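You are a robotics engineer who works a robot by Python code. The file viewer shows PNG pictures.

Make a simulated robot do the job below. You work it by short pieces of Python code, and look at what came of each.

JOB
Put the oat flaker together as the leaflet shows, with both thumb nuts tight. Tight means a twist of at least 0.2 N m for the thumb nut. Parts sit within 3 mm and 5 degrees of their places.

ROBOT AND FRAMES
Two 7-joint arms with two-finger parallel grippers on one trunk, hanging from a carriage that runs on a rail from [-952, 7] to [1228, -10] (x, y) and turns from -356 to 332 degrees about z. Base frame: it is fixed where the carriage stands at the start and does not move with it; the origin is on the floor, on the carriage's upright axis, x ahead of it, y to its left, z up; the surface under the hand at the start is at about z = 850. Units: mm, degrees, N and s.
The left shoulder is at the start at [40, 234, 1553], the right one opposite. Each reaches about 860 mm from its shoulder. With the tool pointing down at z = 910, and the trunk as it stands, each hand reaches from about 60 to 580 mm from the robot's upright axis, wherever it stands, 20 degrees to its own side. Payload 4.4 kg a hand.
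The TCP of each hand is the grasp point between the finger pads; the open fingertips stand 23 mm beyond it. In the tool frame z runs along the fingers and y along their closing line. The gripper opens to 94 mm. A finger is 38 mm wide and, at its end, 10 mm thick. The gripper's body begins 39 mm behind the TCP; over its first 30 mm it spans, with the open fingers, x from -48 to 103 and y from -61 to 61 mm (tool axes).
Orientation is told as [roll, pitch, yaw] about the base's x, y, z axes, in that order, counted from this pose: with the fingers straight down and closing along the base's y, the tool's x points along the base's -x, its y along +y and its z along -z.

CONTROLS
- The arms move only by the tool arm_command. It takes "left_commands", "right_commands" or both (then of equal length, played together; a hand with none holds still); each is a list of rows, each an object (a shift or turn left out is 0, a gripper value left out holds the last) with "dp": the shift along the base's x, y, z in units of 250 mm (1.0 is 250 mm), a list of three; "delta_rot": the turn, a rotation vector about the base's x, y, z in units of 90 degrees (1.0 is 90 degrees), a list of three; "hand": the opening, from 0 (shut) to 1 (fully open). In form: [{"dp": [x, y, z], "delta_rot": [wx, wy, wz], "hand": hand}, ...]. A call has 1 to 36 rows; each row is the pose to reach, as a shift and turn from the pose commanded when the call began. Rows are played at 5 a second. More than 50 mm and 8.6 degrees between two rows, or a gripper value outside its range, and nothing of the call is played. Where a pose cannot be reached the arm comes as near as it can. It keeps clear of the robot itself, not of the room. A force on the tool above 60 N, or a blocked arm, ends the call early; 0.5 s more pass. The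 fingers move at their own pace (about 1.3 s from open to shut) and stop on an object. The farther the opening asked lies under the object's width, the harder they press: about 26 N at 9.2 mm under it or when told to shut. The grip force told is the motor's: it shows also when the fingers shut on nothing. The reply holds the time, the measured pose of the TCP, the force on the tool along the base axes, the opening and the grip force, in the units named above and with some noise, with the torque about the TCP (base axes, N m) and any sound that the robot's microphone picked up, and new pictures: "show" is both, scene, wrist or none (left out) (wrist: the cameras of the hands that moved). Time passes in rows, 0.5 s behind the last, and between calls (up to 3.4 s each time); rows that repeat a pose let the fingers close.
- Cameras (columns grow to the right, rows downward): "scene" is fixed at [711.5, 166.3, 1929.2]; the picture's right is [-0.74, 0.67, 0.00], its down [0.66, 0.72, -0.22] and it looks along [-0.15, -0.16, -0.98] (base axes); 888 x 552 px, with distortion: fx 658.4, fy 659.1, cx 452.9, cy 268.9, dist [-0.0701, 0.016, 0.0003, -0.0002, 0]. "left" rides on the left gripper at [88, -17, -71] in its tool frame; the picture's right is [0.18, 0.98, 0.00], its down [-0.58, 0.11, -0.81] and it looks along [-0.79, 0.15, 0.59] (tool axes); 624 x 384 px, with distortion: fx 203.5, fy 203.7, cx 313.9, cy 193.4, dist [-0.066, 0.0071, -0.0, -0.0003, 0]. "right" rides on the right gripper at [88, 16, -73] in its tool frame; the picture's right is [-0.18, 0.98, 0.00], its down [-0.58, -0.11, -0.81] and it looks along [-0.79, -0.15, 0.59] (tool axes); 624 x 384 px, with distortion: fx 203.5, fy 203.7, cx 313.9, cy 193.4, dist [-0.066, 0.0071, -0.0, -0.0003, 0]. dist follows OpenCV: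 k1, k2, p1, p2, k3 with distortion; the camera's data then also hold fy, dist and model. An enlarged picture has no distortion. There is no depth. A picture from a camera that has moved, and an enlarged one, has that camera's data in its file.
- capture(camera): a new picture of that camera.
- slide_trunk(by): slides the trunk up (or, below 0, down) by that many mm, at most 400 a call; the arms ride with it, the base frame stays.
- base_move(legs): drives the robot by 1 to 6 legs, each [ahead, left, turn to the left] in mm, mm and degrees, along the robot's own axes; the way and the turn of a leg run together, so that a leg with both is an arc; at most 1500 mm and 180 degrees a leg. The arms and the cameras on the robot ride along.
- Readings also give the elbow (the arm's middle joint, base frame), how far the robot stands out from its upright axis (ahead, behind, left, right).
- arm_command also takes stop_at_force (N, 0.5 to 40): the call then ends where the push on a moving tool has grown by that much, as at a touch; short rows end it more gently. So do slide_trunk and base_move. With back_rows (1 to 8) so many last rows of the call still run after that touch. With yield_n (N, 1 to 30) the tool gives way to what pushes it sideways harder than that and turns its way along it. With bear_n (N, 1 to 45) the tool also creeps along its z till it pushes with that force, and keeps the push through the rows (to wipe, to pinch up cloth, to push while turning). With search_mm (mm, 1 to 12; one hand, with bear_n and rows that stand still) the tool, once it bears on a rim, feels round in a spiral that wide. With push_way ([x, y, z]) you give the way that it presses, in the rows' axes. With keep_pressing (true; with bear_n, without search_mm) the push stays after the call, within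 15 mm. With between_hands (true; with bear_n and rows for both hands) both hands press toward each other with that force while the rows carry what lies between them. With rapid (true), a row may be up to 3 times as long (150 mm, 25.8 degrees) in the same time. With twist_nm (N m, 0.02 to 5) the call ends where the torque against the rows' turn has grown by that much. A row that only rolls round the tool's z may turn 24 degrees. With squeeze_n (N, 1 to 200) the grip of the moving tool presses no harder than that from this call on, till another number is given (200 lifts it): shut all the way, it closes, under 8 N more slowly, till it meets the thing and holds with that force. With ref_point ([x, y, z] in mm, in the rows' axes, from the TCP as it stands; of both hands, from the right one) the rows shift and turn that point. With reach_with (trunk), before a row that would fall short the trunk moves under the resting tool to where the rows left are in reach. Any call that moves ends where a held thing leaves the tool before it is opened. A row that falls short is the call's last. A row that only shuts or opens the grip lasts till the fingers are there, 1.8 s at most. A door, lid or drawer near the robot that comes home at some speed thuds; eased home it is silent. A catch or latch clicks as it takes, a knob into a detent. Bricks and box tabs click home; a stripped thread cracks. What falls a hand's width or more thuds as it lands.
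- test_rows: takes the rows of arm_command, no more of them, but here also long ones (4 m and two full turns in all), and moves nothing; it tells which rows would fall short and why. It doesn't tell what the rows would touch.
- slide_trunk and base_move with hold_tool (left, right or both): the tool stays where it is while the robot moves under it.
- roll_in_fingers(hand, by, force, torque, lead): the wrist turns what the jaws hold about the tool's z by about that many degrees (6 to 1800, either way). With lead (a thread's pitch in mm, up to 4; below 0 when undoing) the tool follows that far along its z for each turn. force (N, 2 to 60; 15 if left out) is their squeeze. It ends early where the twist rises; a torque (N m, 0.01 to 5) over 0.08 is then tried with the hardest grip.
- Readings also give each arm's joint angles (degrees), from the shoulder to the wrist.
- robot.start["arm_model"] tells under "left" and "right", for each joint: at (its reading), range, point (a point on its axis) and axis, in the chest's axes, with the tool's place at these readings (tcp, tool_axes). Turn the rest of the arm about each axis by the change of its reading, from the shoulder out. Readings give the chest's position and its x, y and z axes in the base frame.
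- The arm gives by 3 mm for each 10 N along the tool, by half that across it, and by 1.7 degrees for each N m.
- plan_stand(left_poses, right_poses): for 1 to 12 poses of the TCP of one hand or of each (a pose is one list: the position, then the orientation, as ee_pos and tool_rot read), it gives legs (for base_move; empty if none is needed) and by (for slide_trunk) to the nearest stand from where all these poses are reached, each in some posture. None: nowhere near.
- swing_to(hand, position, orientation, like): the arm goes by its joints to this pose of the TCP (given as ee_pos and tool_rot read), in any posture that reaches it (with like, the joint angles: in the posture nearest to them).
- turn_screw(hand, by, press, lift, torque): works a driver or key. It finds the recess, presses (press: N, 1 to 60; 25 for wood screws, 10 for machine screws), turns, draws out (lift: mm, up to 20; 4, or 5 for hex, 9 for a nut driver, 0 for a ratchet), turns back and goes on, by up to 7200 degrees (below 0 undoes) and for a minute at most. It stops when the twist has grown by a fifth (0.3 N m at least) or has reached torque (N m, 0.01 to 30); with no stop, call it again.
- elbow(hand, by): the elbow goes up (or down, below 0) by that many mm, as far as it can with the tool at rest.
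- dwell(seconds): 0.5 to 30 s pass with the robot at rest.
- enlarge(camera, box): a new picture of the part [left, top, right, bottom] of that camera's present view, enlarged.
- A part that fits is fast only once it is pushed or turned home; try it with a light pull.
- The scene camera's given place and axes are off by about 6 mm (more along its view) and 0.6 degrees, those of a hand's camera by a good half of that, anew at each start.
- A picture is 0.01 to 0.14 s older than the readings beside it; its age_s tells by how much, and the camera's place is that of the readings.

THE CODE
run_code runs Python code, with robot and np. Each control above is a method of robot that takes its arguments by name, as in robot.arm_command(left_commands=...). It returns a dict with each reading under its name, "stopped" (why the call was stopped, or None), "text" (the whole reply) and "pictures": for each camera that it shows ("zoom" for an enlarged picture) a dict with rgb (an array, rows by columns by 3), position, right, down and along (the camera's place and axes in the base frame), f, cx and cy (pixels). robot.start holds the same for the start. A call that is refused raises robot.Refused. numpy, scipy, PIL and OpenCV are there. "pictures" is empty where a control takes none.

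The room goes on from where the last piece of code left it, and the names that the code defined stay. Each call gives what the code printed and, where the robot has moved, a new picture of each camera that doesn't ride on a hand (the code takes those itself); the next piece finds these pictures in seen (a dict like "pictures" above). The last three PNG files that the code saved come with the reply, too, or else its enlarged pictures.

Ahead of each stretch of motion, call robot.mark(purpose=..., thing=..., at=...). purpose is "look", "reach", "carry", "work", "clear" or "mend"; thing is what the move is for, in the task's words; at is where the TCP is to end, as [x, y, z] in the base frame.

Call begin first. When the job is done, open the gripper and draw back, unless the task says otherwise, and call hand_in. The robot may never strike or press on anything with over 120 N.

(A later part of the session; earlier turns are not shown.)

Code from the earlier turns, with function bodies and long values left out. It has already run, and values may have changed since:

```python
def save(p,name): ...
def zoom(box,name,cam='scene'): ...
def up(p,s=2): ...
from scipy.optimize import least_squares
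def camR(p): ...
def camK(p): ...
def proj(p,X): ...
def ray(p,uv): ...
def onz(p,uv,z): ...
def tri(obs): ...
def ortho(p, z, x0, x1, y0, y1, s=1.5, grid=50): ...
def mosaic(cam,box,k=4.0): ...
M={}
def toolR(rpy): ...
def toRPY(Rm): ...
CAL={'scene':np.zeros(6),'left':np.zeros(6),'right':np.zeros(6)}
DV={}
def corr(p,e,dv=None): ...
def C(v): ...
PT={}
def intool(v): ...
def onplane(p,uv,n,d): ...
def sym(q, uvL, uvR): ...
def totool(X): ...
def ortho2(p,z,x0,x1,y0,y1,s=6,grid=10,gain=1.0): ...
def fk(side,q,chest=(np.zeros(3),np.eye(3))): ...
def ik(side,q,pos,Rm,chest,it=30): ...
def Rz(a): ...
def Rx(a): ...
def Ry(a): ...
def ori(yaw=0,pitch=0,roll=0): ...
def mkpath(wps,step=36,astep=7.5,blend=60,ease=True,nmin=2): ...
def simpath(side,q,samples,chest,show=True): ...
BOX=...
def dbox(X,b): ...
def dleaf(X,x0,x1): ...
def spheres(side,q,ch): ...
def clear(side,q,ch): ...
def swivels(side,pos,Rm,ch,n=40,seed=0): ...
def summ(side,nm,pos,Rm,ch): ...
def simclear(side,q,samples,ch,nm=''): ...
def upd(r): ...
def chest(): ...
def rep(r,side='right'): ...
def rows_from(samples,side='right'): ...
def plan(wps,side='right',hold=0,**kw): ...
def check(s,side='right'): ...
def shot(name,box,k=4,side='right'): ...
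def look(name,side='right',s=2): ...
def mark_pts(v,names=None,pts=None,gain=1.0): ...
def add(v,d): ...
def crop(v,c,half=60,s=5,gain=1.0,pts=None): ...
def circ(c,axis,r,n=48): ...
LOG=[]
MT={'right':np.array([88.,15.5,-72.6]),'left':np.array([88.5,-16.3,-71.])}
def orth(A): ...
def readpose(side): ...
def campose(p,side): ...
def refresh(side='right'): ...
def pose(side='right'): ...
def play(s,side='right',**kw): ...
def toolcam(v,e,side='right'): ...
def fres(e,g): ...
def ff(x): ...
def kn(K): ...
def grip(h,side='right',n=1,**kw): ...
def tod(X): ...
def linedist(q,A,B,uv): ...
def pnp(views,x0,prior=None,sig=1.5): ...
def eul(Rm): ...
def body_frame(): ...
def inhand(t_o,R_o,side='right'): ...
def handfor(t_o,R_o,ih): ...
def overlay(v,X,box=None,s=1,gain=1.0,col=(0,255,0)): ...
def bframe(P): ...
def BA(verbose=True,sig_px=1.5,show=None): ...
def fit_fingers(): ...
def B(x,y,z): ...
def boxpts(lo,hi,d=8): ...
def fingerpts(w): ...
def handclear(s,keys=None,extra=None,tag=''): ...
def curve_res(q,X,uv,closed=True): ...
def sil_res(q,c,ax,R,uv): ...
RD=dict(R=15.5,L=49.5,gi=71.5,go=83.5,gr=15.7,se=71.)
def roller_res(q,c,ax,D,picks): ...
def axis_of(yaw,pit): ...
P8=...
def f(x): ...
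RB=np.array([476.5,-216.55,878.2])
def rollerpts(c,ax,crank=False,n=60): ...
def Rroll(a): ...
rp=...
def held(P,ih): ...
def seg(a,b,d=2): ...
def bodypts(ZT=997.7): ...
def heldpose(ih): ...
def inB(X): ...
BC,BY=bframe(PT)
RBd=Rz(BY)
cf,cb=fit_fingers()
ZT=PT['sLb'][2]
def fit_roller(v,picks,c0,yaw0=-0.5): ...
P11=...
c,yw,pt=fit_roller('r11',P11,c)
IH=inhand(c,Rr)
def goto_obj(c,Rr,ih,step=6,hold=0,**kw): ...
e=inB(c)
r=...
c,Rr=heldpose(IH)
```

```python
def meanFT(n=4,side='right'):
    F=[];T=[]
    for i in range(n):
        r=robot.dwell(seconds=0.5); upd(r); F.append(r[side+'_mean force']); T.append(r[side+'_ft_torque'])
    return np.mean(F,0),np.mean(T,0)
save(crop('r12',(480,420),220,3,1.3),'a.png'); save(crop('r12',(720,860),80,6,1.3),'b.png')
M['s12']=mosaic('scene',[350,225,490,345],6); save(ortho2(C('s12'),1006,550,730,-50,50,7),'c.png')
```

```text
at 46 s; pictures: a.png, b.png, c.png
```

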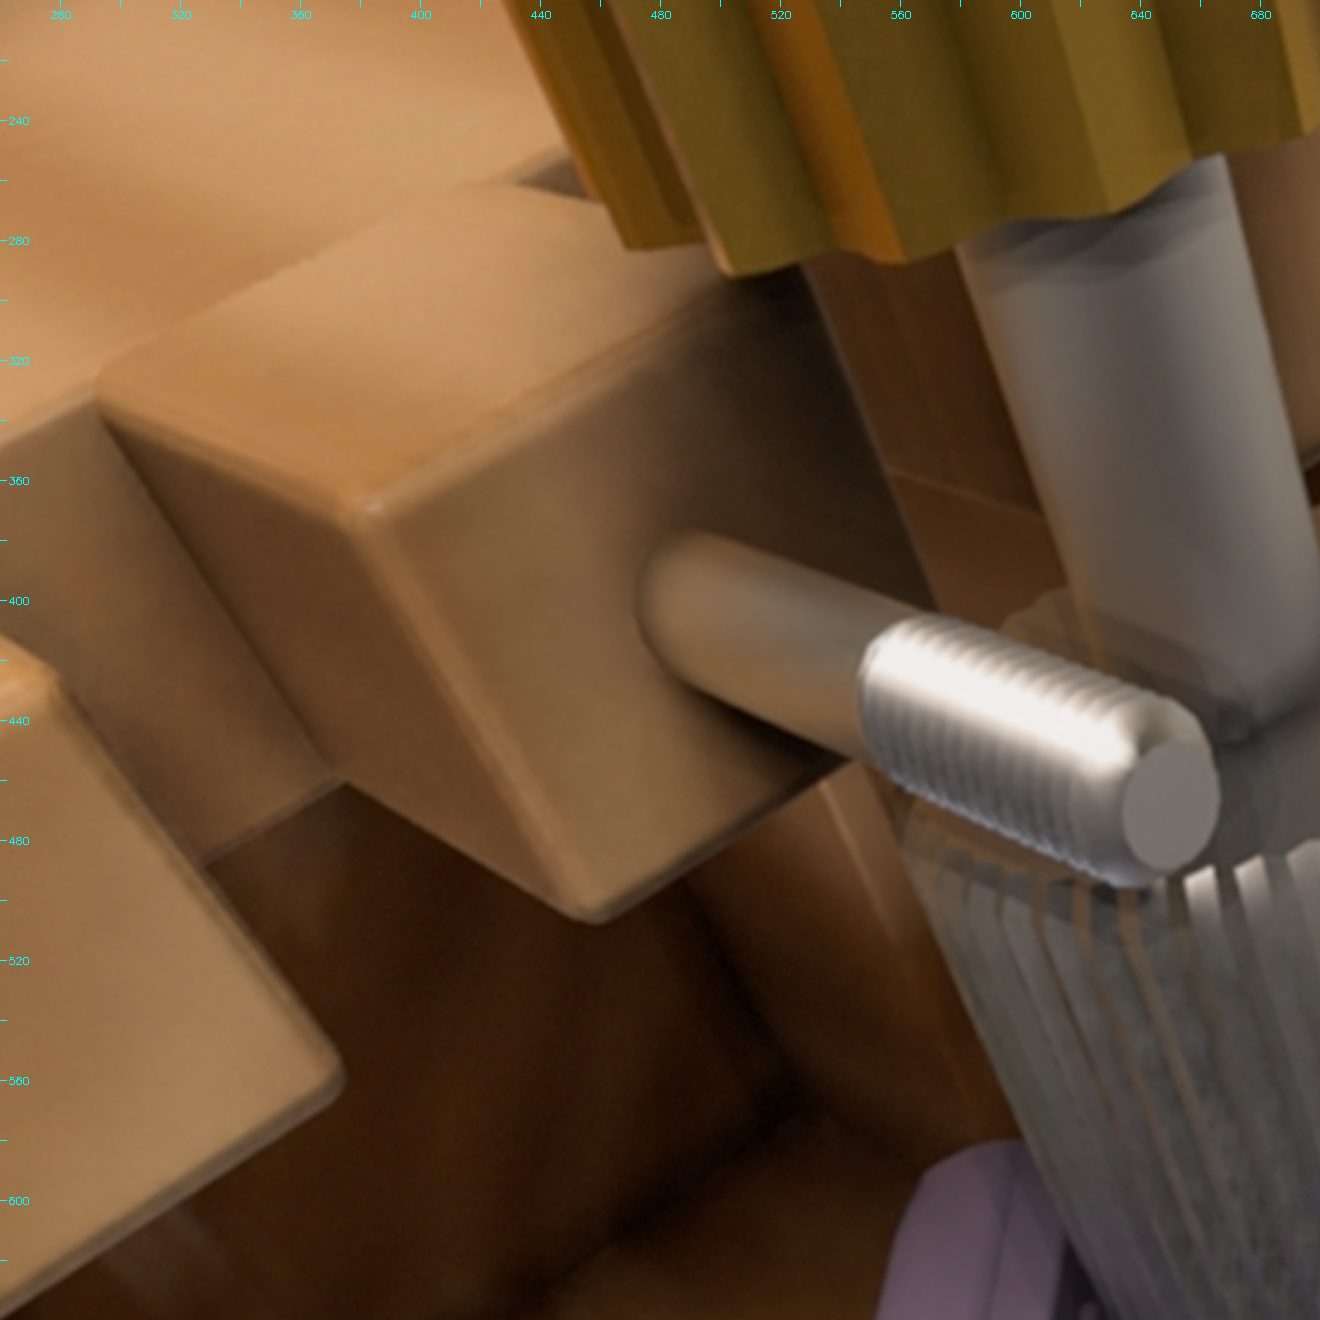

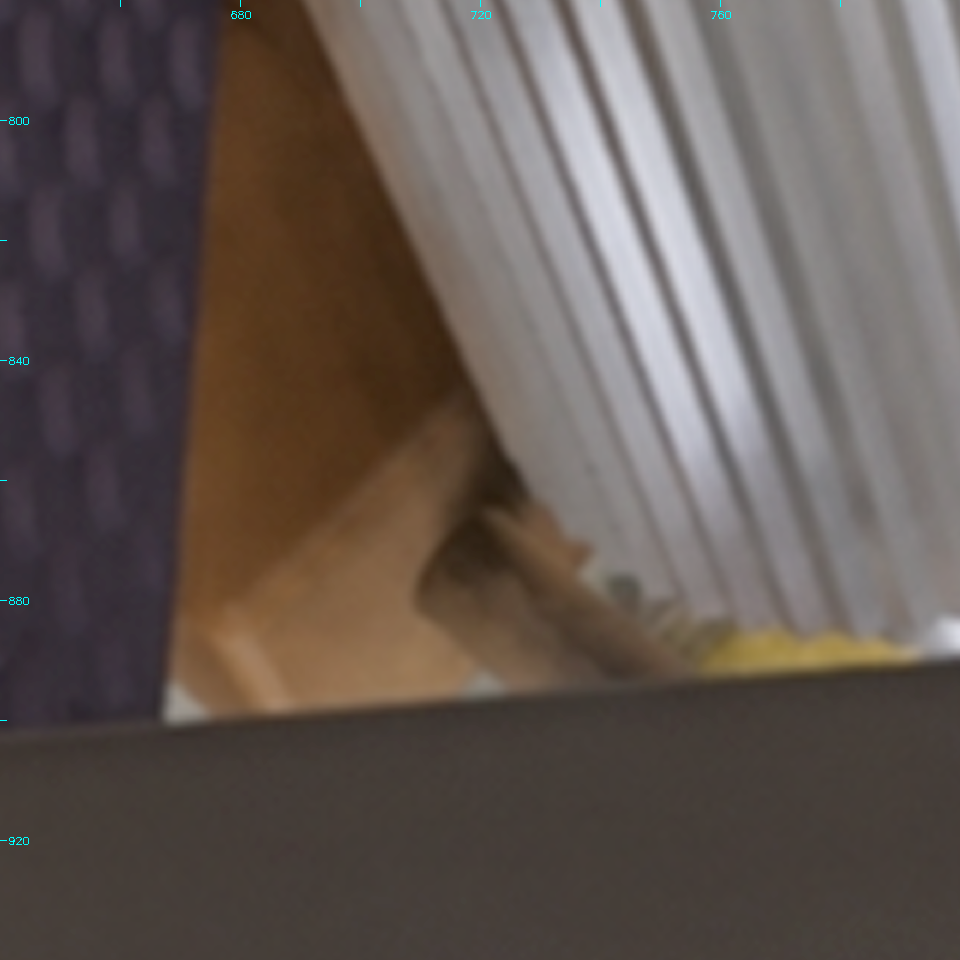

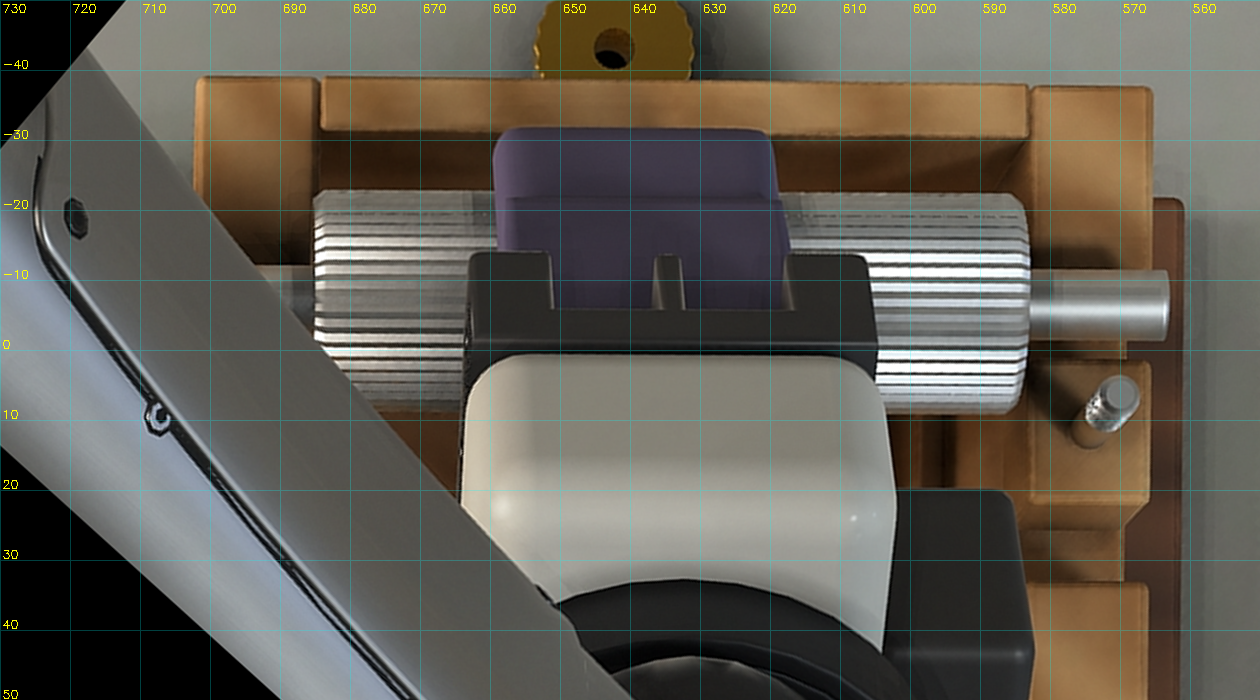

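```python
c,Rr=heldpose(IH)
s=plan([handfor(c+[-1.9,0,0.4],Rroll(45),IH)],step=2,nmin=2)
t,Rm=handfor(c+[-1.9,0.2,-5.5],Rroll(45),IH)
s+=mkpath([s[-1],(t,Rm,0.0)],step=2,ease=False)
r=play(s,stop_at_force=4); c2,R2=heldpose(IH); print('   OBJ in body',inB(c2),eul(RBd.T@R2))
```

```text
t 47.8 stop None | pos [639.0, 5.7, 1017.1] rot [45.2, -0.2, 179.6] F [-0.6, 0.5, -6.4] T [0.08, -0.01, 0.02] w 30.2 gf 26.3
   q [21.9, 59.3, -84.9, 105.2, 64.9, -87.5, -55.2] elbow [804.5, -58.2, 1347.7] chest [250.9, -1.6, 1551.9]
   > right joints allow a turn about the tool's z of: [250.0, -120.0]
   by camera [ 640.6     7.27 1018.94] [ 45.14  -0.19 179.8 ] | off goal [-0.24  0.15 -1.39] [0.2  0.24 0.16] | read-cam [-1.6  -1.57 -1.84]
   OBJ in body [   0.12  -15.87 1005.34] [-44.8    0.24   0.16]
at 48 s; pictures: scene
```

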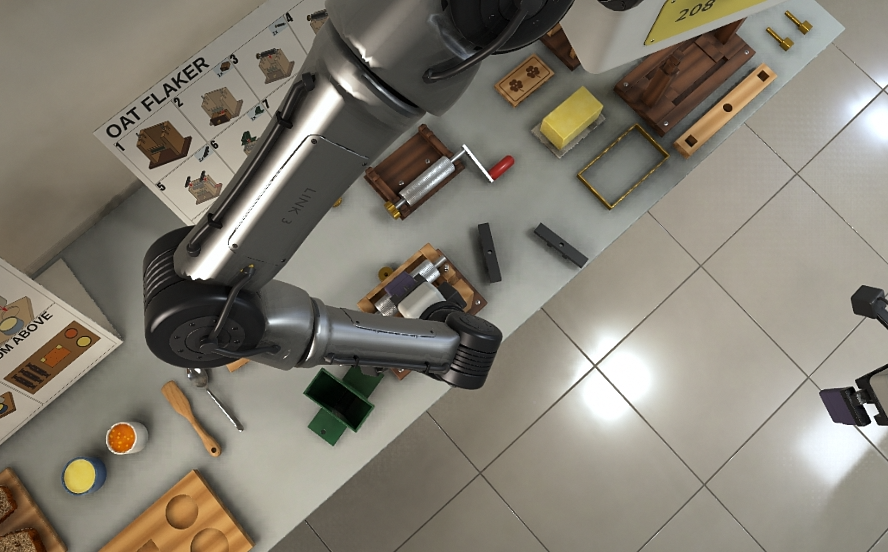

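```python
r=goto_obj(B(0,-16,978),Rroll(45),IH,step=4,stop_at_force=5)
p=shot('r13',[130,0,520,260],3.5); c,Rr=heldpose(IH)
save(overlay('r13',np.vstack([rollerpts(c,Rr[:,0]),bodypts(ZT)]),[100,0,1100,1000],gain=1.2),'a.png')
```

```text
t 49.4 stop stopped in row 5 (right hand): the force on the tool changed by as much as was asked; the commanded pose now lies on the row's line, as far along as the tool got | pos [638.8, 6.0, 1008.6] rot [45.3, -0.2, 179.5] F [-0.9, -2.2, -5.7] T [0.03, -0.02, -0.19] w 30.2 gf 26.2
   q [21.5, 58.3, -85.0, 103.6, 64.7, -86.9, -55.5] elbow [797.7, -55.4, 1346.6] chest [250.9, -1.7, 1551.9]
   > right joints allow a turn about the tool's z of: [250.0, -120.0]
   > stopped in row 5 (right hand): the force on the tool changed by as much as was asked; the commanded pose now lies on the row's line, as far along as the tool got
   by camera [ 638.36    6.79 1009.61] [ 45.28  -0.18 179.43] | off goal [-2.1  -0.38 18.03] [ 0.06  0.22 -0.21] | read-cam [ 0.44 -0.79 -1.01]
   OBJ in body [ -2.2  -16.36 996.05] [-44.94   0.22  -0.21]
at 49 s; pictures: scene, a.png
```

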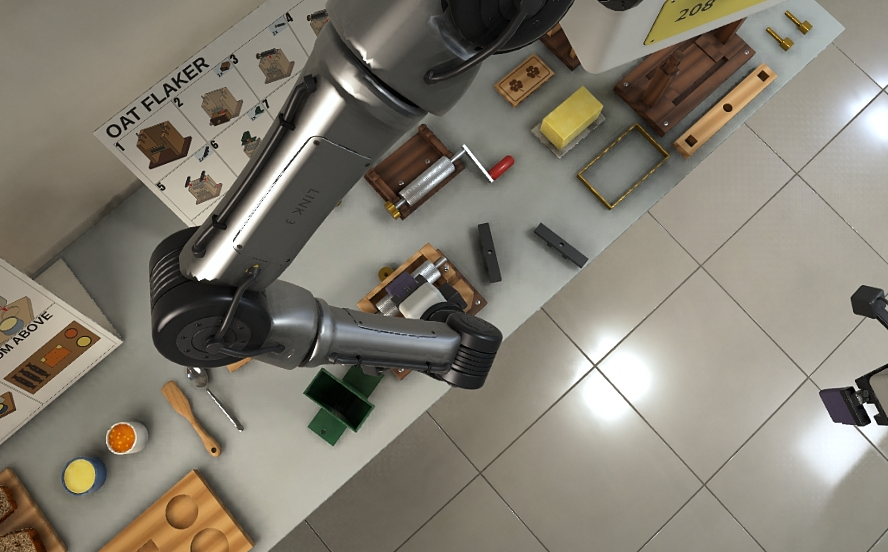

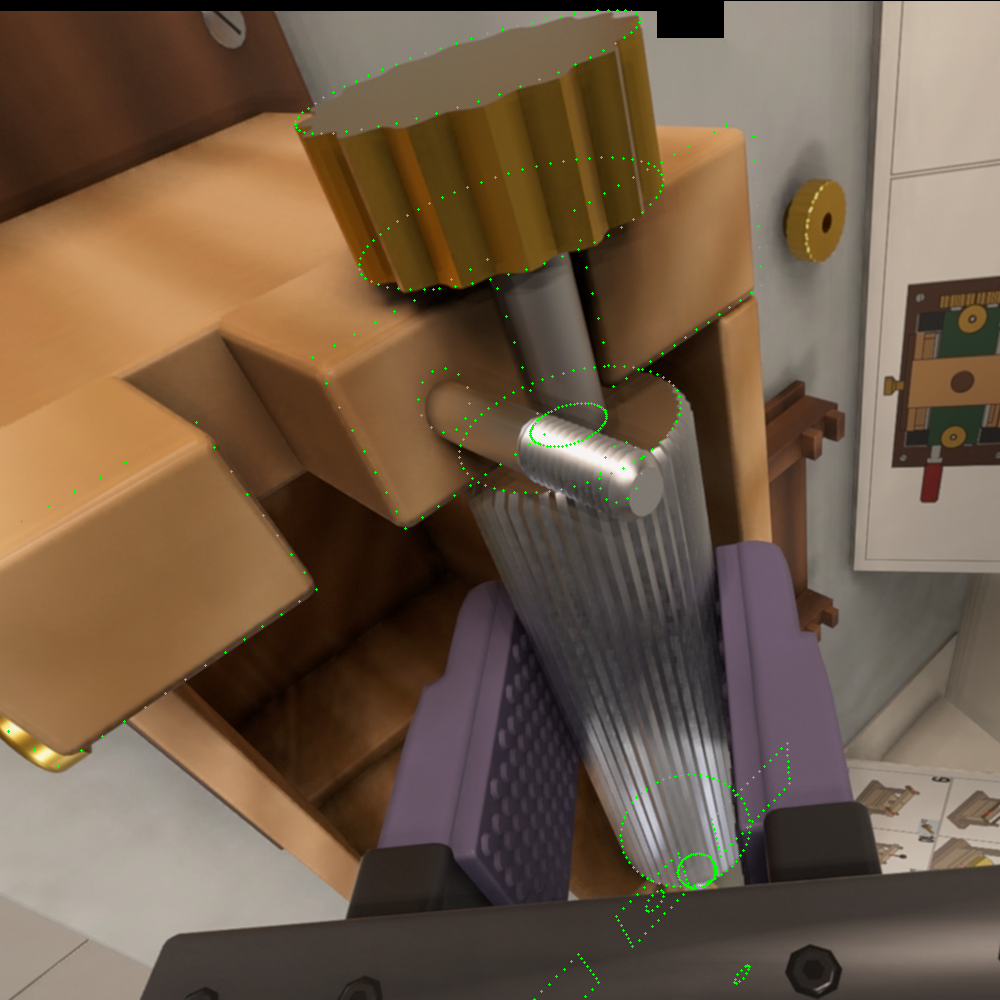

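```python
save(crop('r13',(520,430),240,2,1.3),'a.png')
def campnp(v,picks,sig=(1.5,1.5,1.5,.15,.15,.15),apply=True):
    p=M[v]
    def f(x):
        q=corr(p,CAL[p['cam']],x); r=[(proj(q,PT[k] if isinstance(k,str) else k)[0]-uv)/1.5 for k,uv in (picks.items() if isinstance(picks,dict) else picks)]
        return np.concatenate(r+[x/np.array(sig)])
    s=least_squares(f,np.zeros(6),loss='soft_l1',f_scale=2)
    d=camR(p).T@s.x[:3]; print(v,'shift world',d,'rot',camR(p).T@s.x[3:],'res',(s.fun[:-6]*1.5).round(1).tolist(),'sd',np.sqrt(np.diag(np.linalg.inv(s.jac.T@s.jac))))
    if apply: DV[v]=s.x.copy()
    return s.x
def truepose(v,side='right'):
    p=M[v]; q=corr(p,np.zeros(6),DV.get(v)); return campose(q,side)
campnp('r12',dict(studL=(650.3,469),sLb=(495,403),mLof=(383,371),mLif=(458,505),fLib=(374,560),mRob=(738,872),scrC=(309,50),nut1=(895,235)))
for v in('r11','r12'):
    t,Rm=truepose(v); print(v,inB(t+Rm@IH[0]),eul(RBd.T@Rm@IH[1]))
```

```text
r12 shift world [-0.25  0.62 -0.56] rot [0.06 0.06 0.23] res [-0.5, -0.1, -1.2, 0.4, -0.3, -1.2, 0.2, 1.9, 0.8, 0.8, 9.3, -10.2, -0.3, -0.6, -0.0, 1.6] sd [0.21 0.18 0.4  0.08 0.1  0.1 ]
r11 [  -0.88  -17.64 1026.  ] [-44.9   -0.07  -0.15]
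r12 [   2.15  -15.9  1011.73] [-45.27  -0.06   0.38]
at 49 s; pictures: a.png
```

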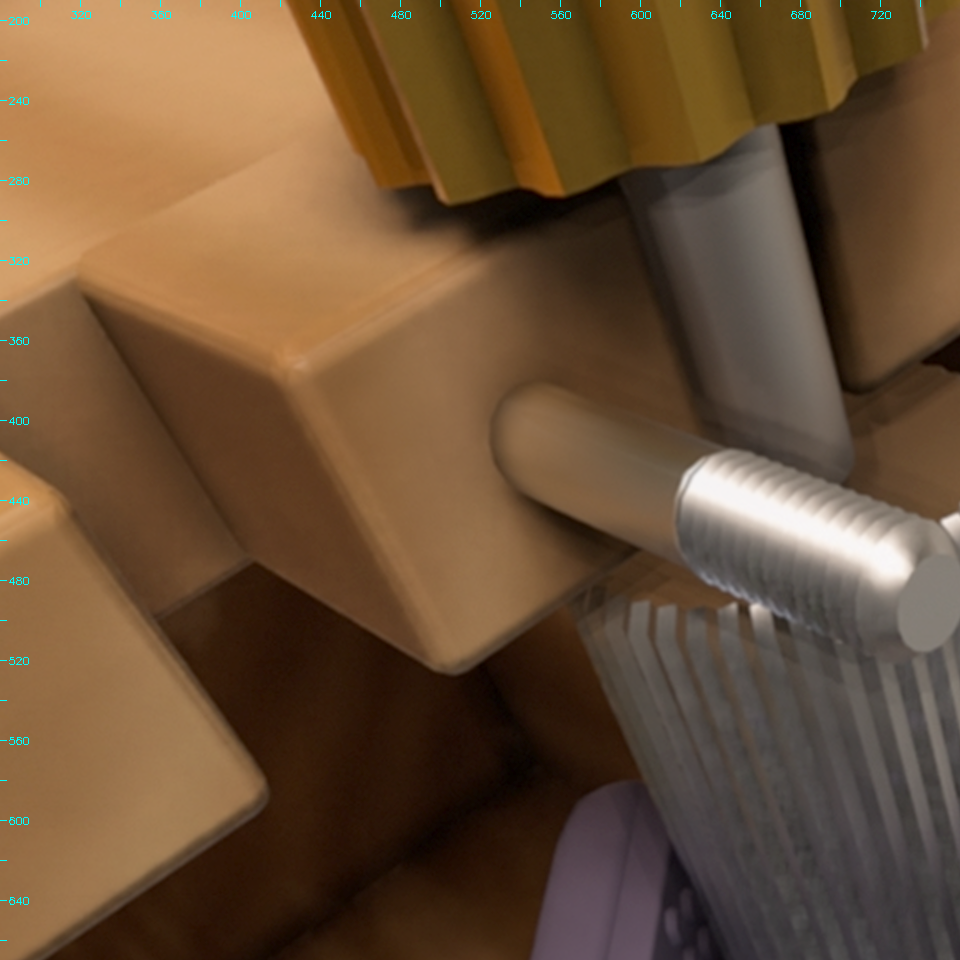

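```python
campnp('r12',dict(studL=(650.3,469),sLb=(495,403),mLof=(383,371),mLif=(458,505),fLib=(374,560),scrC=(309,50),nut1=(895,235)))
campnp('r13',dict(studL=(745.5,491),sLb=(549,410),mLof=(425,374),mLif=(505,525),fLib=(413,588),scrC=(324,24),nut1=(927,222),wLb=(842,132)))
for v in('r11','r12','r13'):
    t,Rm=truepose(v); print(v,inB(t+Rm@IH[0]),eul(RBd.T@Rm@IH[1]))
prev=None
for l in LOG[-5:]:
    p,Rm=campose(l['cam'],'right'); print('cam',inB(p+Rm@IH[0]),'read',inB(l['read'][0]+l['read'][1]@IH[0]),'goal',inB(l['goal'][0]+l['goal'][1]@IH[0]))
```

```text
r12 shift world [-0.18  0.63 -0.36] rot [0.05 0.01 0.08] res [-0.8, -0.8, -1.1, 0.3, -0.0, -1.0, 0.6, 1.6, 1.6, 0.6, -0.4, -0.3, 0.1, -0.0] sd [0.2  0.18 0.41 0.07 0.09 0.09]
r13 shift world [0.75 0.36 0.78] rot [-0.08 -0.25 -0.03] res [-0.6, -1.8, -1.3, -0.7, 1.0, -1.4, 0.7, 1.8, 0.5, 2.1, -0.9, -3.0, 1.6, 0.5, -0.3, 2.9] sd [0.15 0.15 0.27 0.08 0.1  0.1 ]
r11 [  -0.88  -17.64 1026.  ] [-44.9   -0.07  -0.15]
r12 [   2.15  -15.66 1011.85] [-45.28  -0.11   0.23]
r13 [ -1.15 -16.05 996.5 ] [-45.02  -0.02  -0.23]
cam [  -1.14  -17.68 1026.12] read [  -2.72  -18.64 1025.32] goal [  -0.37  -18.18 1024.38]
cam [  -0.71  -15.9  1017.98] read [  -0.41  -17.31 1016.6 ] goal [   0.   -16.  1017.5]
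cam [   2.27  -16.22 1012.24] read [   0.22  -16.54 1009.76] goal [   0.  -16. 1007.]
cam [   0.12  -15.87 1005.34] read [  -1.51  -17.44 1003.52] goal [   0.37  -16.04 1006.74]
cam [ -2.2  -16.36 996.05] read [ -1.74 -17.16 995.04] goal [  0. -16. 978.]
at 49 s; pictures: none, as the robot has not moved
```

```python
p0,Rm0=pose()
s=[(p0+[0.8,-0.6,-1.5],Rm0,0.)]+[(p0+[0.8,-0.6,-d],Rm0,0.) for d in(4.5,8,11,13.5,15,16.5,17.5)]
r=play(s,stop_at_force=9); c2,R2=heldpose(IH); print('   OBJ in body',inB(c2),eul(RBd.T@R2))
p=shot('r14',[130,0,520,260],3.5); c,Rr=heldpose(IH)
save(overlay('r14',np.vstack([rollerpts(c,Rr[:,0]),bodypts(ZT)]),[100,0,1100,1000],gain=1.2),'a.png')
```

```text
t 51.2 stop None | pos [638.9, 6.4, 992.1] rot [45.3, -0.2, 179.7] F [-0.4, -0.2, -4.3] T [0.05, 0.02, -0.01] w 30.2 gf 26.3
   q [20.9, 56.5, -85.2, 100.0, 64.1, -85.6, -57.0] elbow [793.8, -52.2, 1332.7] chest [251.0, -1.6, 1552.0]
   > right joints allow a turn about the tool's z of: [250.0, -120.0]
   by camera [640.6    6.58 993.59] [ 45.19  -0.28 179.63] | off goal [1.44 0.39 1.48] [0.09 0.09 0.2 ] | read-cam [-1.7  -0.18 -1.49]
   OBJ in body [  0.06 -16.55 980.02] [-44.85   0.32  -0.01]
at 51 s; pictures: scene, a.png
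```

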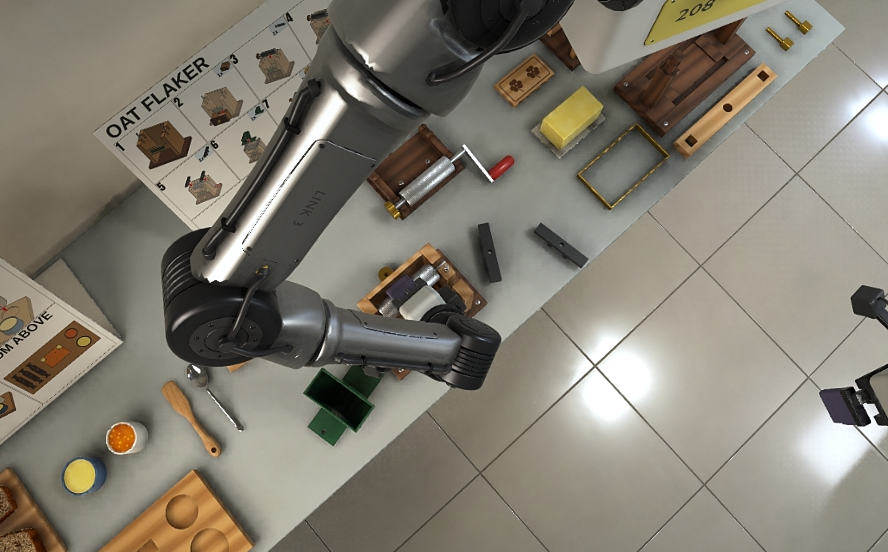

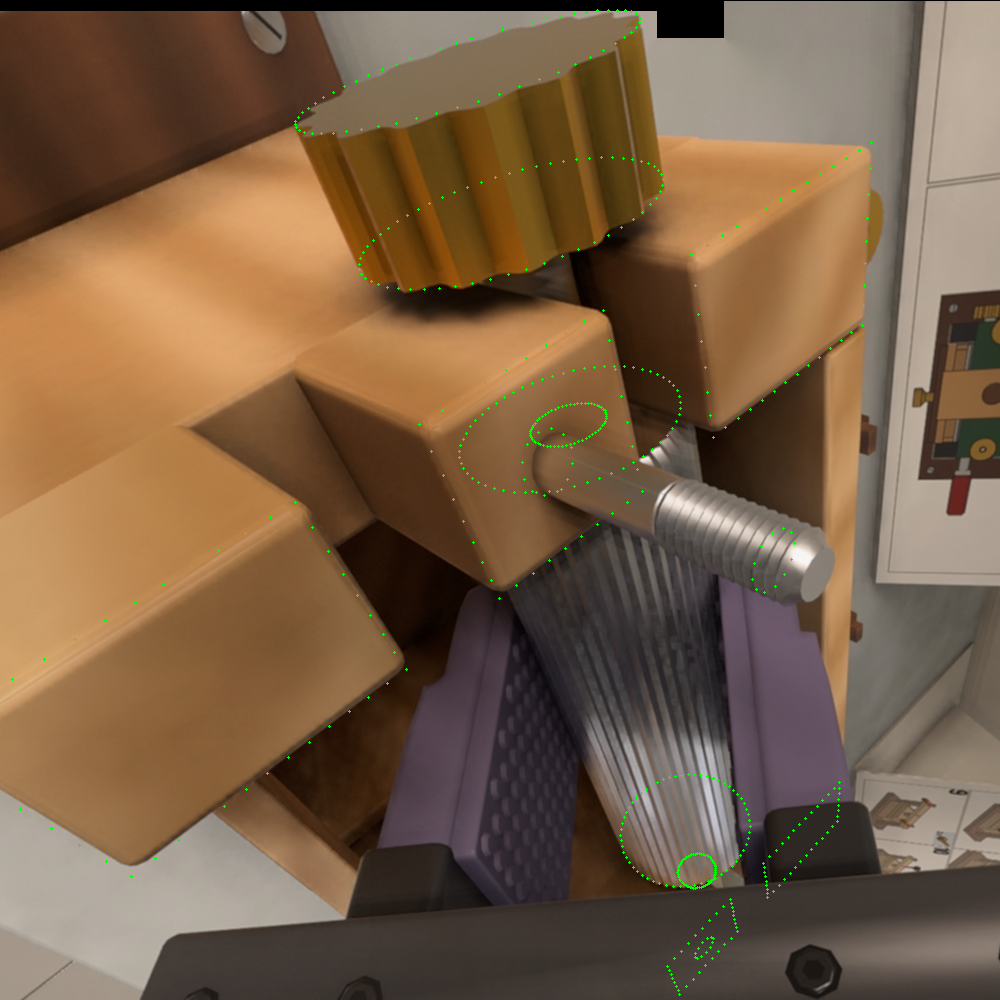

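```python
c,yw,pt=fit_roller('r8',P8,RB); print(c,yw,pt)
PF8=dict(e=[(300,441),(345,428),(390,403),(417,372)],sil=[(290,466),(440,660),(440,398),(535,575)],ssil=[(250,290),(298,275)],gi=[(180,294),(258,272),(345,228)])
c2,yw2,pt2=fit_roller('r8',PF8,c+[0.6,70,0]); print(c2,yw2,pt2)
RF=np.array([477.1,-146.4,880.6]); Gf=RF+RBd@[-3,0,0]+[0,0,23-5.0]; Rg=ori(179.5)
p0,Rm0=pose()
sA=[(p0+[0,0,-0.8],Rm0,0.0),(p0+[0,0,-0.8],Rm0,0.385)]+mkpath([(p0+[0,0,-0.8],Rm0,0.385),(p0-Rm0[:,2]*45+[0,0,6],Rm0,0.40)],step=20)
sB=mkpath([sA[-1],(np.array([625,45,1085.]),ori(179.5,0,35),0.5),(np.array([520,-70,1085.]),ori(179.5,0,12),0.55),(Gf+[0,0,100],Rg,0.55),(Gf+[0,0,30],Rg,0.52)],blend=[0,40,60,40,0])
check(sA+sB); handclear(sA+sB)
```

```text
res [-0.4 -0.5 -0.5 -0.7  0.3  0.2 -1.1  0.  -0.5  1.   1.7  0.9  1.5  2.3
  1.  -0.4  0.4 -1.   0.6  1.4 -0.5  0.4  0.2  0.2 -0.3  0.1 -0.2  0.8
 -0. ] sd [0.13 0.11 0.23 0.09 0.18]
[ 476.59 -216.71  879.91] -0.362427055310581 -0.5630786247054724
res [ 3.6  3.2  1.6 -1.2 -3.1 -5.6 -1.8 -1.6 -9.9 -4.2 -4.  -1.7  0.2] sd [0.74 0.89 1.44 1.38 1.62]
[ 476.77 -147.39  883.87] 0.8803473310310785 -2.310990468584794
21 rows; every row is in reach
  sim err 0.0 q [ -9.  51. -95. 106. -16. -57.  -6.] elb [ 728. -167. 1295.] clr 76 wallL
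 12back 2back 6back 17back 25wallL 25wallL 25wallL 29wallL 40wallR 39studR 24studR 20studR 30studR 49wallR 50wallR 61wallR 78wallR 74cradl 43cradl 20cradl 10cradl
at 51 s; pictures: scene
```

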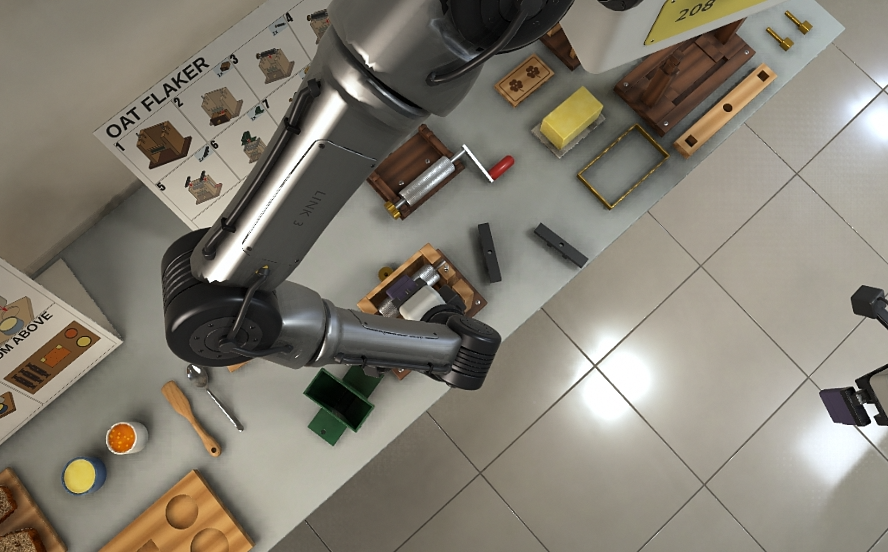

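```python
RF=np.array([477.1,-146.6,880.0]); Gf=RF+RBd@[-3,0,0]+[0,0,23-5.0]
robot.mark(purpose='clear',thing='plain roller',at=sA[-1][0].tolist())
play(sA)
robot.mark(purpose='reach',thing='crank roller',at=Gf.tolist())
s=plan([(np.array([625,45,1088.]),ori(179.5,0,35),0.5),(np.array([520,-70,1088.]),ori(179.5,0,12),0.55),(Gf+[0,0,100],Rg,0.55),(Gf+[0,0,25],Rg,0.52)],blend=[0,40,60,40,0])
s=s[:-1]+mkpath([s[-2],(Gf,Rg,0.5)],step=12,ease=False)+[(Gf,Rg,0.5)]
play(s); p=shot('r15',[170,0,480,250],3.5); ax=axis_of(-0.45,0)
save(overlay('r15',np.vstack([rollerpts(RF,ax,True),[PT['crS1']]]),[0,0,p['rgb'].shape[1],p['rgb'].shape[0]],gain=1.3),'a.png')
M['s15']=mosaic('scene',[350,225,490,345],6); save(ortho2(C('s15'),985,550,730,-50,50,7),'b.png')
```

```text
t 53.5 stop None | pos [641.8, 36.6, 1029.2] rot [45.3, -0.2, 179.7] F [-0.6, -0.6, 0.6] T [0.03, 0.0, 0.0] w 37.3 gf 0.1
   q [24.5, 57.8, -83.2, 104.5, 67.2, -91.2, -55.8] elbow [802.7, -46.6, 1347.2] chest [251.1, -1.6, 1551.9]
   > right joints allow a turn about the tool's z of: [240.0, -120.0]
   by camera [ 642.6    39.08 1030.61] [ 45.31  -0.3  179.68] | off goal [ 1.64  0.58 -0.7 ] [-0.12  0.03  0.04] | read-cam [-0.8  -2.48 -1.41]
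t 57.2 stop None | pos [472.4, -147.1, 896.3] rot [0.0, 0.3, 179.4] F [0.0, -1.0, -0.2] T [0.01, -0.02, 0.0] w 47.4 gf 0.1
   q [-9.1, 47.3, -94.2, 98.5, -15.2, -53.0, -5.8] elbow [709.6, -164.4, 1278.8] chest [251.2, -1.6, 1552.0]
   > right joints allow a turn about the tool's z of: [300.0, -200.0]
   by camera [ 474.32 -146.71  896.99] [  0.04   0.21 179.25] | off goal [ 0.22 -0.14 -1.01] [-0.04 -0.21 -0.25] | read-cam [-1.92 -0.39 -0.69]
at 57 s; pictures: scene, a.png, b.png
```

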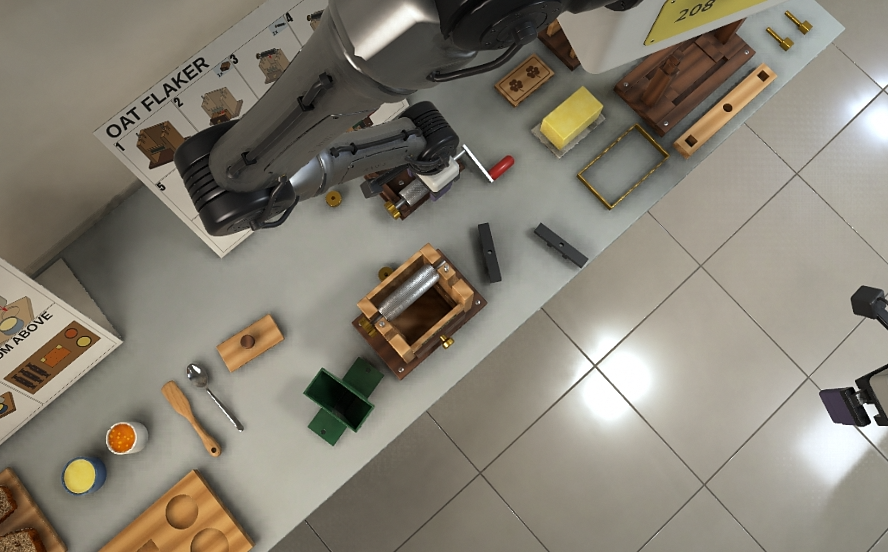

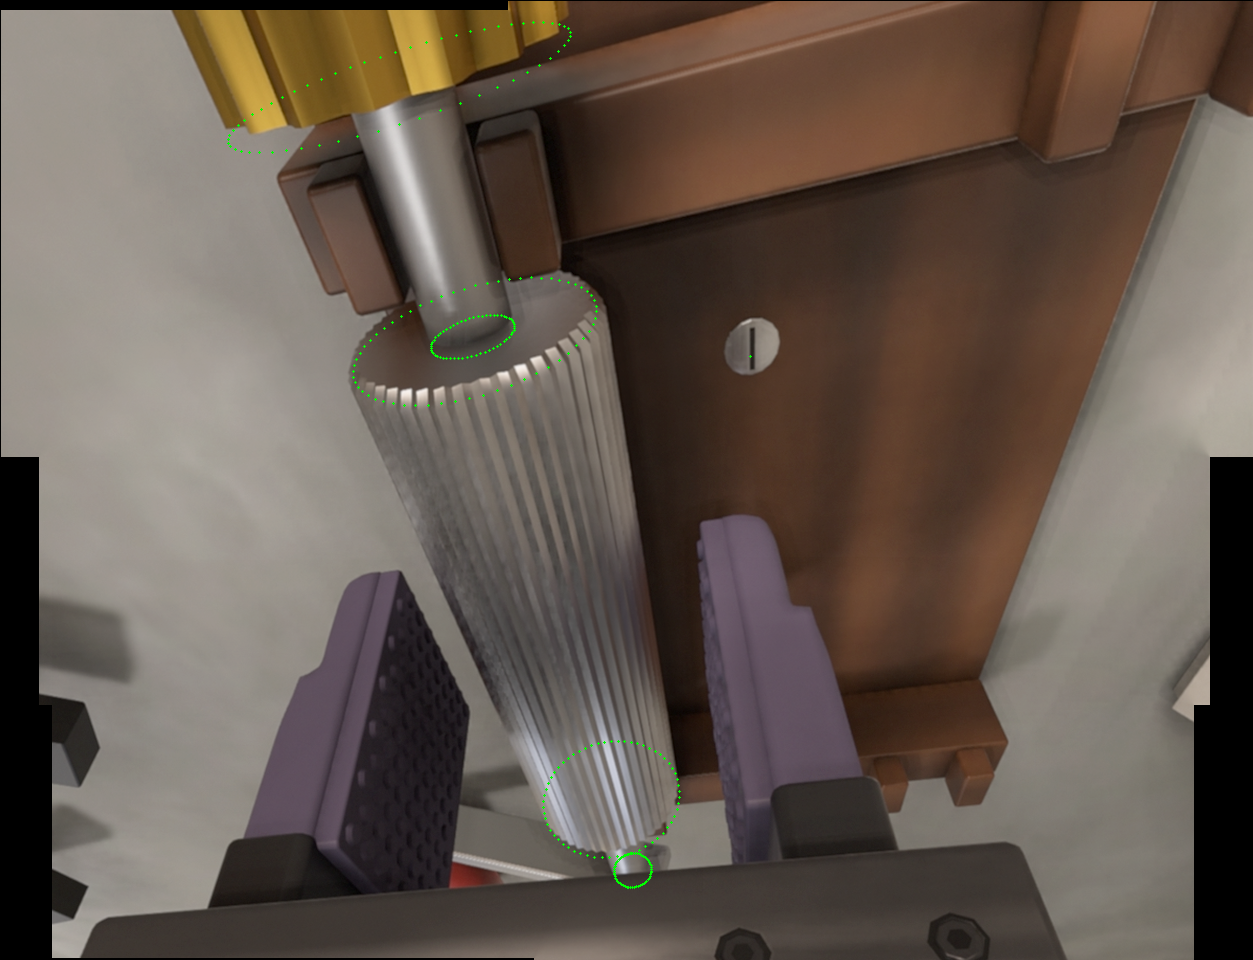

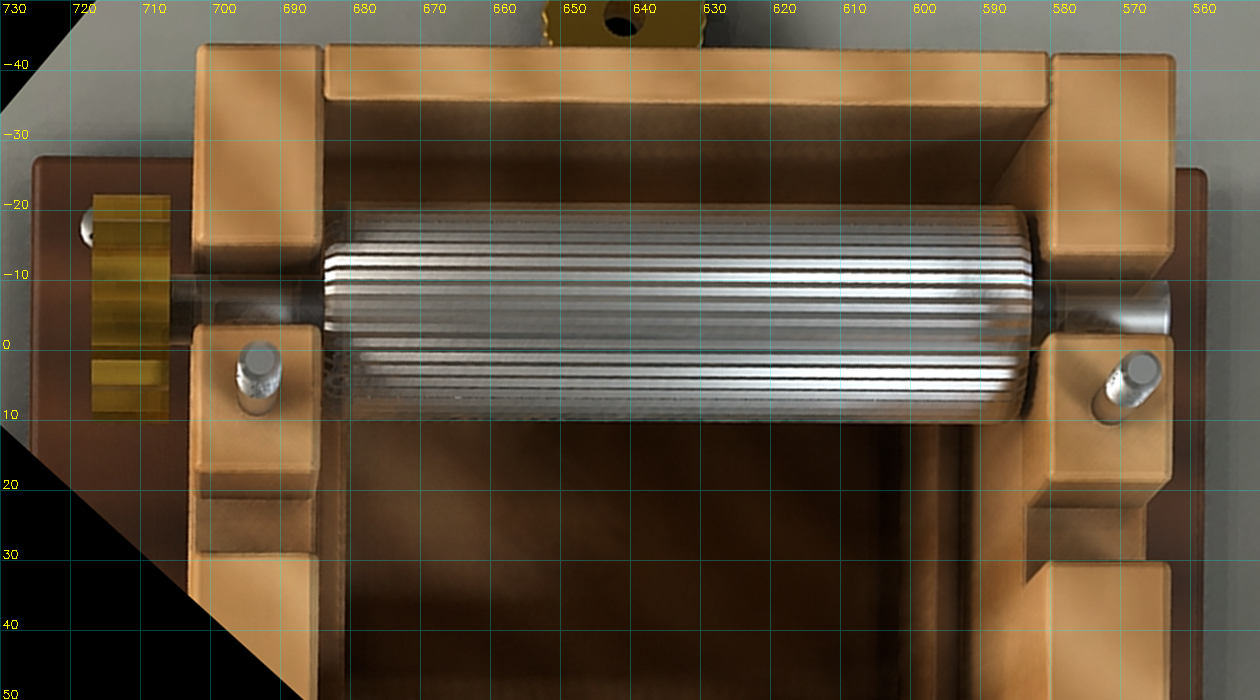

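```python
P15=dict(e=[(408,390),(520,367),(585,322),(372,385),(552,350),(441,388)],sil=[(364,420),(530,780),(612,350),(675,760)],fe=[(600,853)],ssil=[(358,125),(423,320),(460,100),(505,280)],gi=[(425,94),(253,133),(520,47)])
c,yw,pt=fit_roller('r15',P15,RF); t,Rm=pose(); print(c,yw,pt,'in tool',Rm.T@(c-t))
```

```text
res [-1.2  0.8  0.7 -0.2  0.7 -1.   1.7 -1.  -0.7 -0.4  0.2 -1.9  0.4 -0.1
 -0.1  1.1  0.5 -5.5] sd [0.13 0.11 0.18 0.1  0.2 ]
[ 478.19 -146.73  879.44] -0.42622500537190383 -0.10386747145511009 in tool [ 3.81 -0.05 17.56]
at 57 s; pictures: none, as the robot has not moved
```

```python
IH=inhand(c,Rz(yw))
robot.mark(purpose='carry',thing='crank roller',at=B(-4,29,993).tolist())
p0,Rm0=pose()
s=[(p0,Rm0,0.0)]*2+mkpath([(p0,Rm0,0.),(p0+[0,0,40],Rm0,0.)],step=13); s+=[s[-1]]*2
play(s); p=shot('r16',[170,0,480,250],3.5); c,Rr=heldpose(IH)
save(overlay('r16',rollerpts(c,Rr[:,0],True),[0,0,p['rgb'].shape[1],p['rgb'].shape[0]],gain=1.3),'a.png')
```

```text
t 60.0 stop None | pos [471.6, -146.1, 935.5] rot [0.0, 0.2, 179.4] F [-0.5, -0.4, -8.2] T [-0.1, -0.09, -0.01] w 30.0 gf 25.9
   q [-8.9, 51.1, -95.6, 107.1, -15.7, -57.9, -6.0] elbow [729.1, -167.3, 1298.2] chest [251.2, -3.6, 1552.5]
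   > left_mean force: [0.19, 0.16, -0.19]
   > right_mean force: [0.42, 0.72, -7.21]
   > right joints allow a turn about the tool's z of: [300.0, -200.0]
   by camera [ 473.85 -147.13  937.2 ] [ -0.06   0.22 179.2 ] | off goal [-0.47 -0.41  0.22] [ 0.09 -0.01 -0.05] | read-cam [-2.25  1.03 -1.7 ]
at 60 s; pictures: scene, a.png
```

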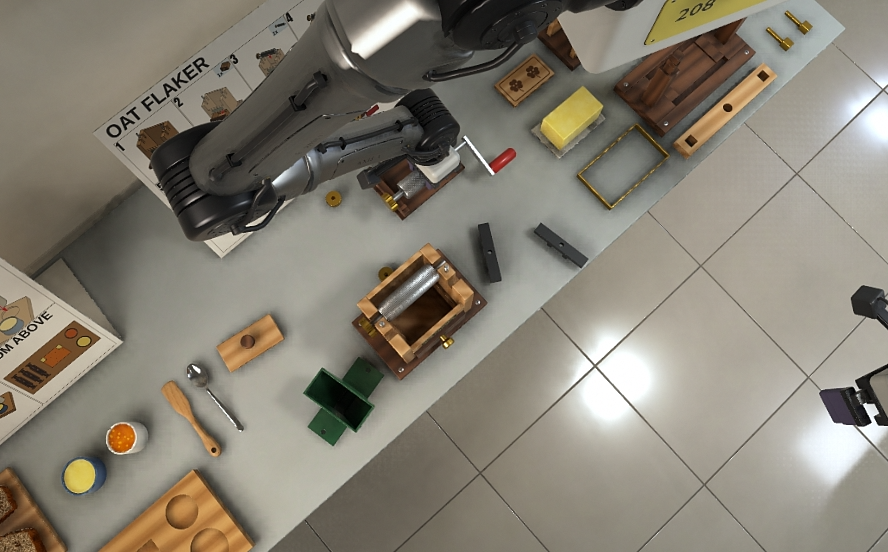

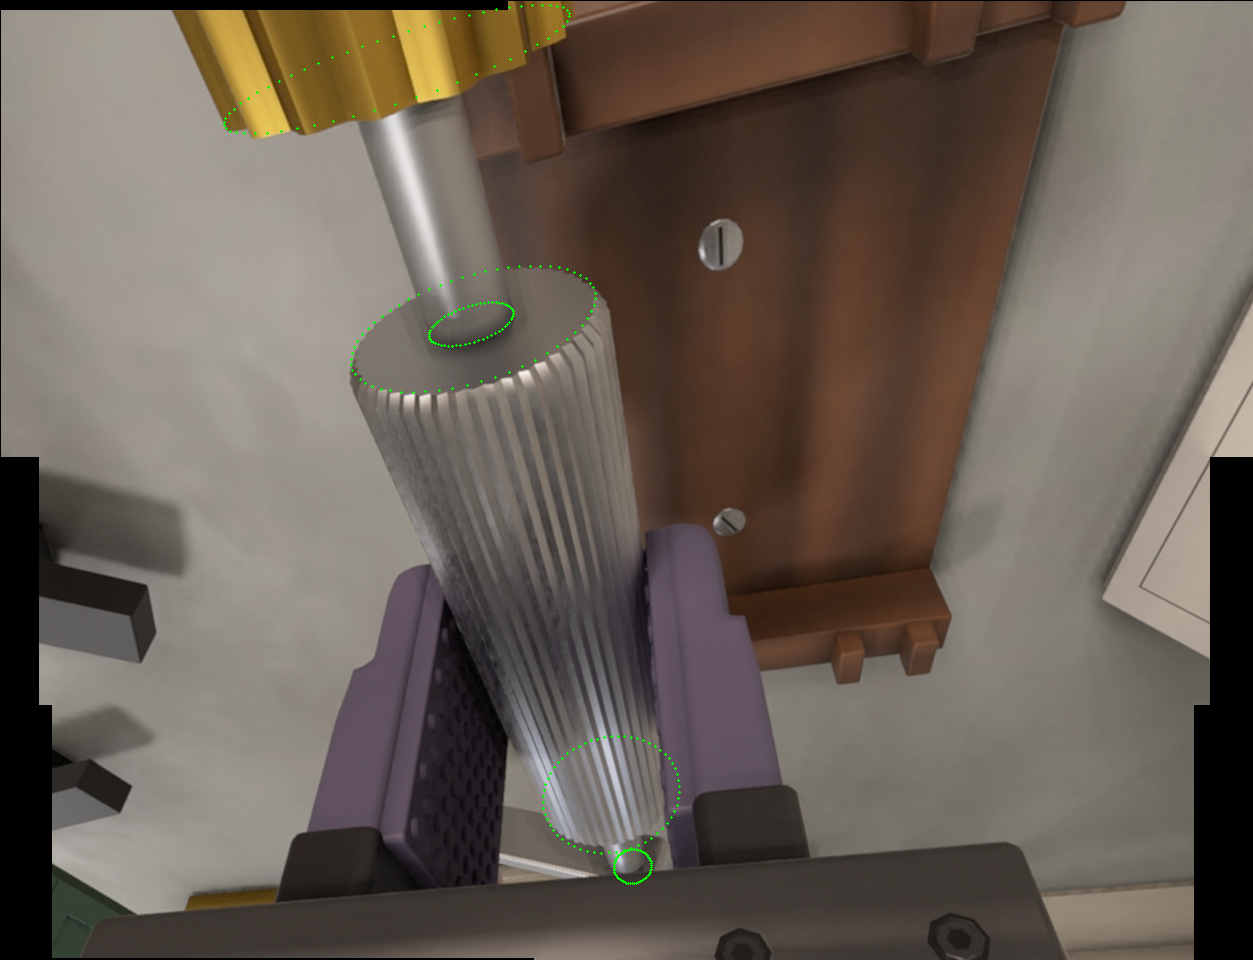

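```python
cp=np.vstack([rp,boxpts([-92,-8,-28],[-85,74,8],10),boxpts([-136,55,-31],[-90,76,-9],10)])
BOX.pop('crank'); BOX['cradle'][1][2]=884; BOX['roll1']=([562,-22,964],[718,10,997])
w=[handfor([490,-130,1000],Rroll(8),IH),handfor([570,-50,1068],Rroll(28),IH),handfor(B(0,17,1068),Rroll(45),IH),handfor(B(0,17,1026),Rroll(45),IH)]
s=plan(w,step=28,astep=6,blend=[0,50,50,20,0]); check(s); handclear([(p,Rm,0.33) for p,Rm,h in s],extra=held(cp,IH))
play(s)
p=shot('r17',[130,0,520,260],3.5); c,Rr=heldpose(IH); print(inB(c),eul(RBd.T@Rr))
def bodypts(ZT=1000):
    L=[]
    for sx in(-1,1):
        for y0,y1 in[(-49.7,-22.1),(-10,10),(22.1,49.7)]:
            c=[(51.3*sx,y0),(68.7*sx,y0),(68.7*sx,y1),(51.3*sx,y1)]
            for i in range(4): L.append(seg(B(*c[i],ZT-0.3),B(*c[(i+1)%4],ZT-0.3)))
        L.append(circ(B(60*sx,0,ZT+29.8),[0,0,1],2.0,12)); L.append(circ(B(60*sx,0,ZT),[0,0,1],3,12))
    return np.vstack(L)
save(overlay('r17',np.vstack([rollerpts(c,Rr[:,0],True),bodypts(ZT)]),[0,0,p['rgb'].shape[1],p['rgb'].shape[0]],gain=1.2),'a.png')
M['s17']=mosaic('scene',[350,225,510,365],6); save(ortho2(C('s17'),c[2],490,730,-50,80,5.5),'b.png')
```

```text
15 rows; every row is in reach
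  sim err 0.0 q [ 26.  58. -85. 107.  68. -92. -52.] elb [ 803.  -41. 1351.] clr 119 wallR
 18cradl 36cradl 61cradl 68wallR 58back 44wallR 35wallR 39wallR 35studR 22studR 20studR 22studL 13studL 7studL 7studL
t 63.5 stop None | pos [626.6, 38.5, 1036.6] rot [44.6, 0.2, 179.3] F [0.3, 0.4, -7.3] T [0.06, -0.06, -0.05] w 30.0 gf 25.9
   q [24.3, 57.5, -83.1, 107.2, 66.7, -91.8, -52.4] elbow [802.5, -44.2, 1346.7] chest [251.2, -3.7, 1552.5]
   > right joints allow a turn about the tool's z of: [240.0, -120.0]
   by camera [ 627.41   39.01 1037.56] [ 44.61   0.21 179.29] | off goal [-2.76 -0.59 -0.85] [ 0.43  0.16 -0.04] | read-cam [-0.81 -0.51 -0.96]
[  -2.8    16.47 1025.04] [-44.57   0.16  -0.04]
at 63 s; pictures: scene, a.png, b.png
```

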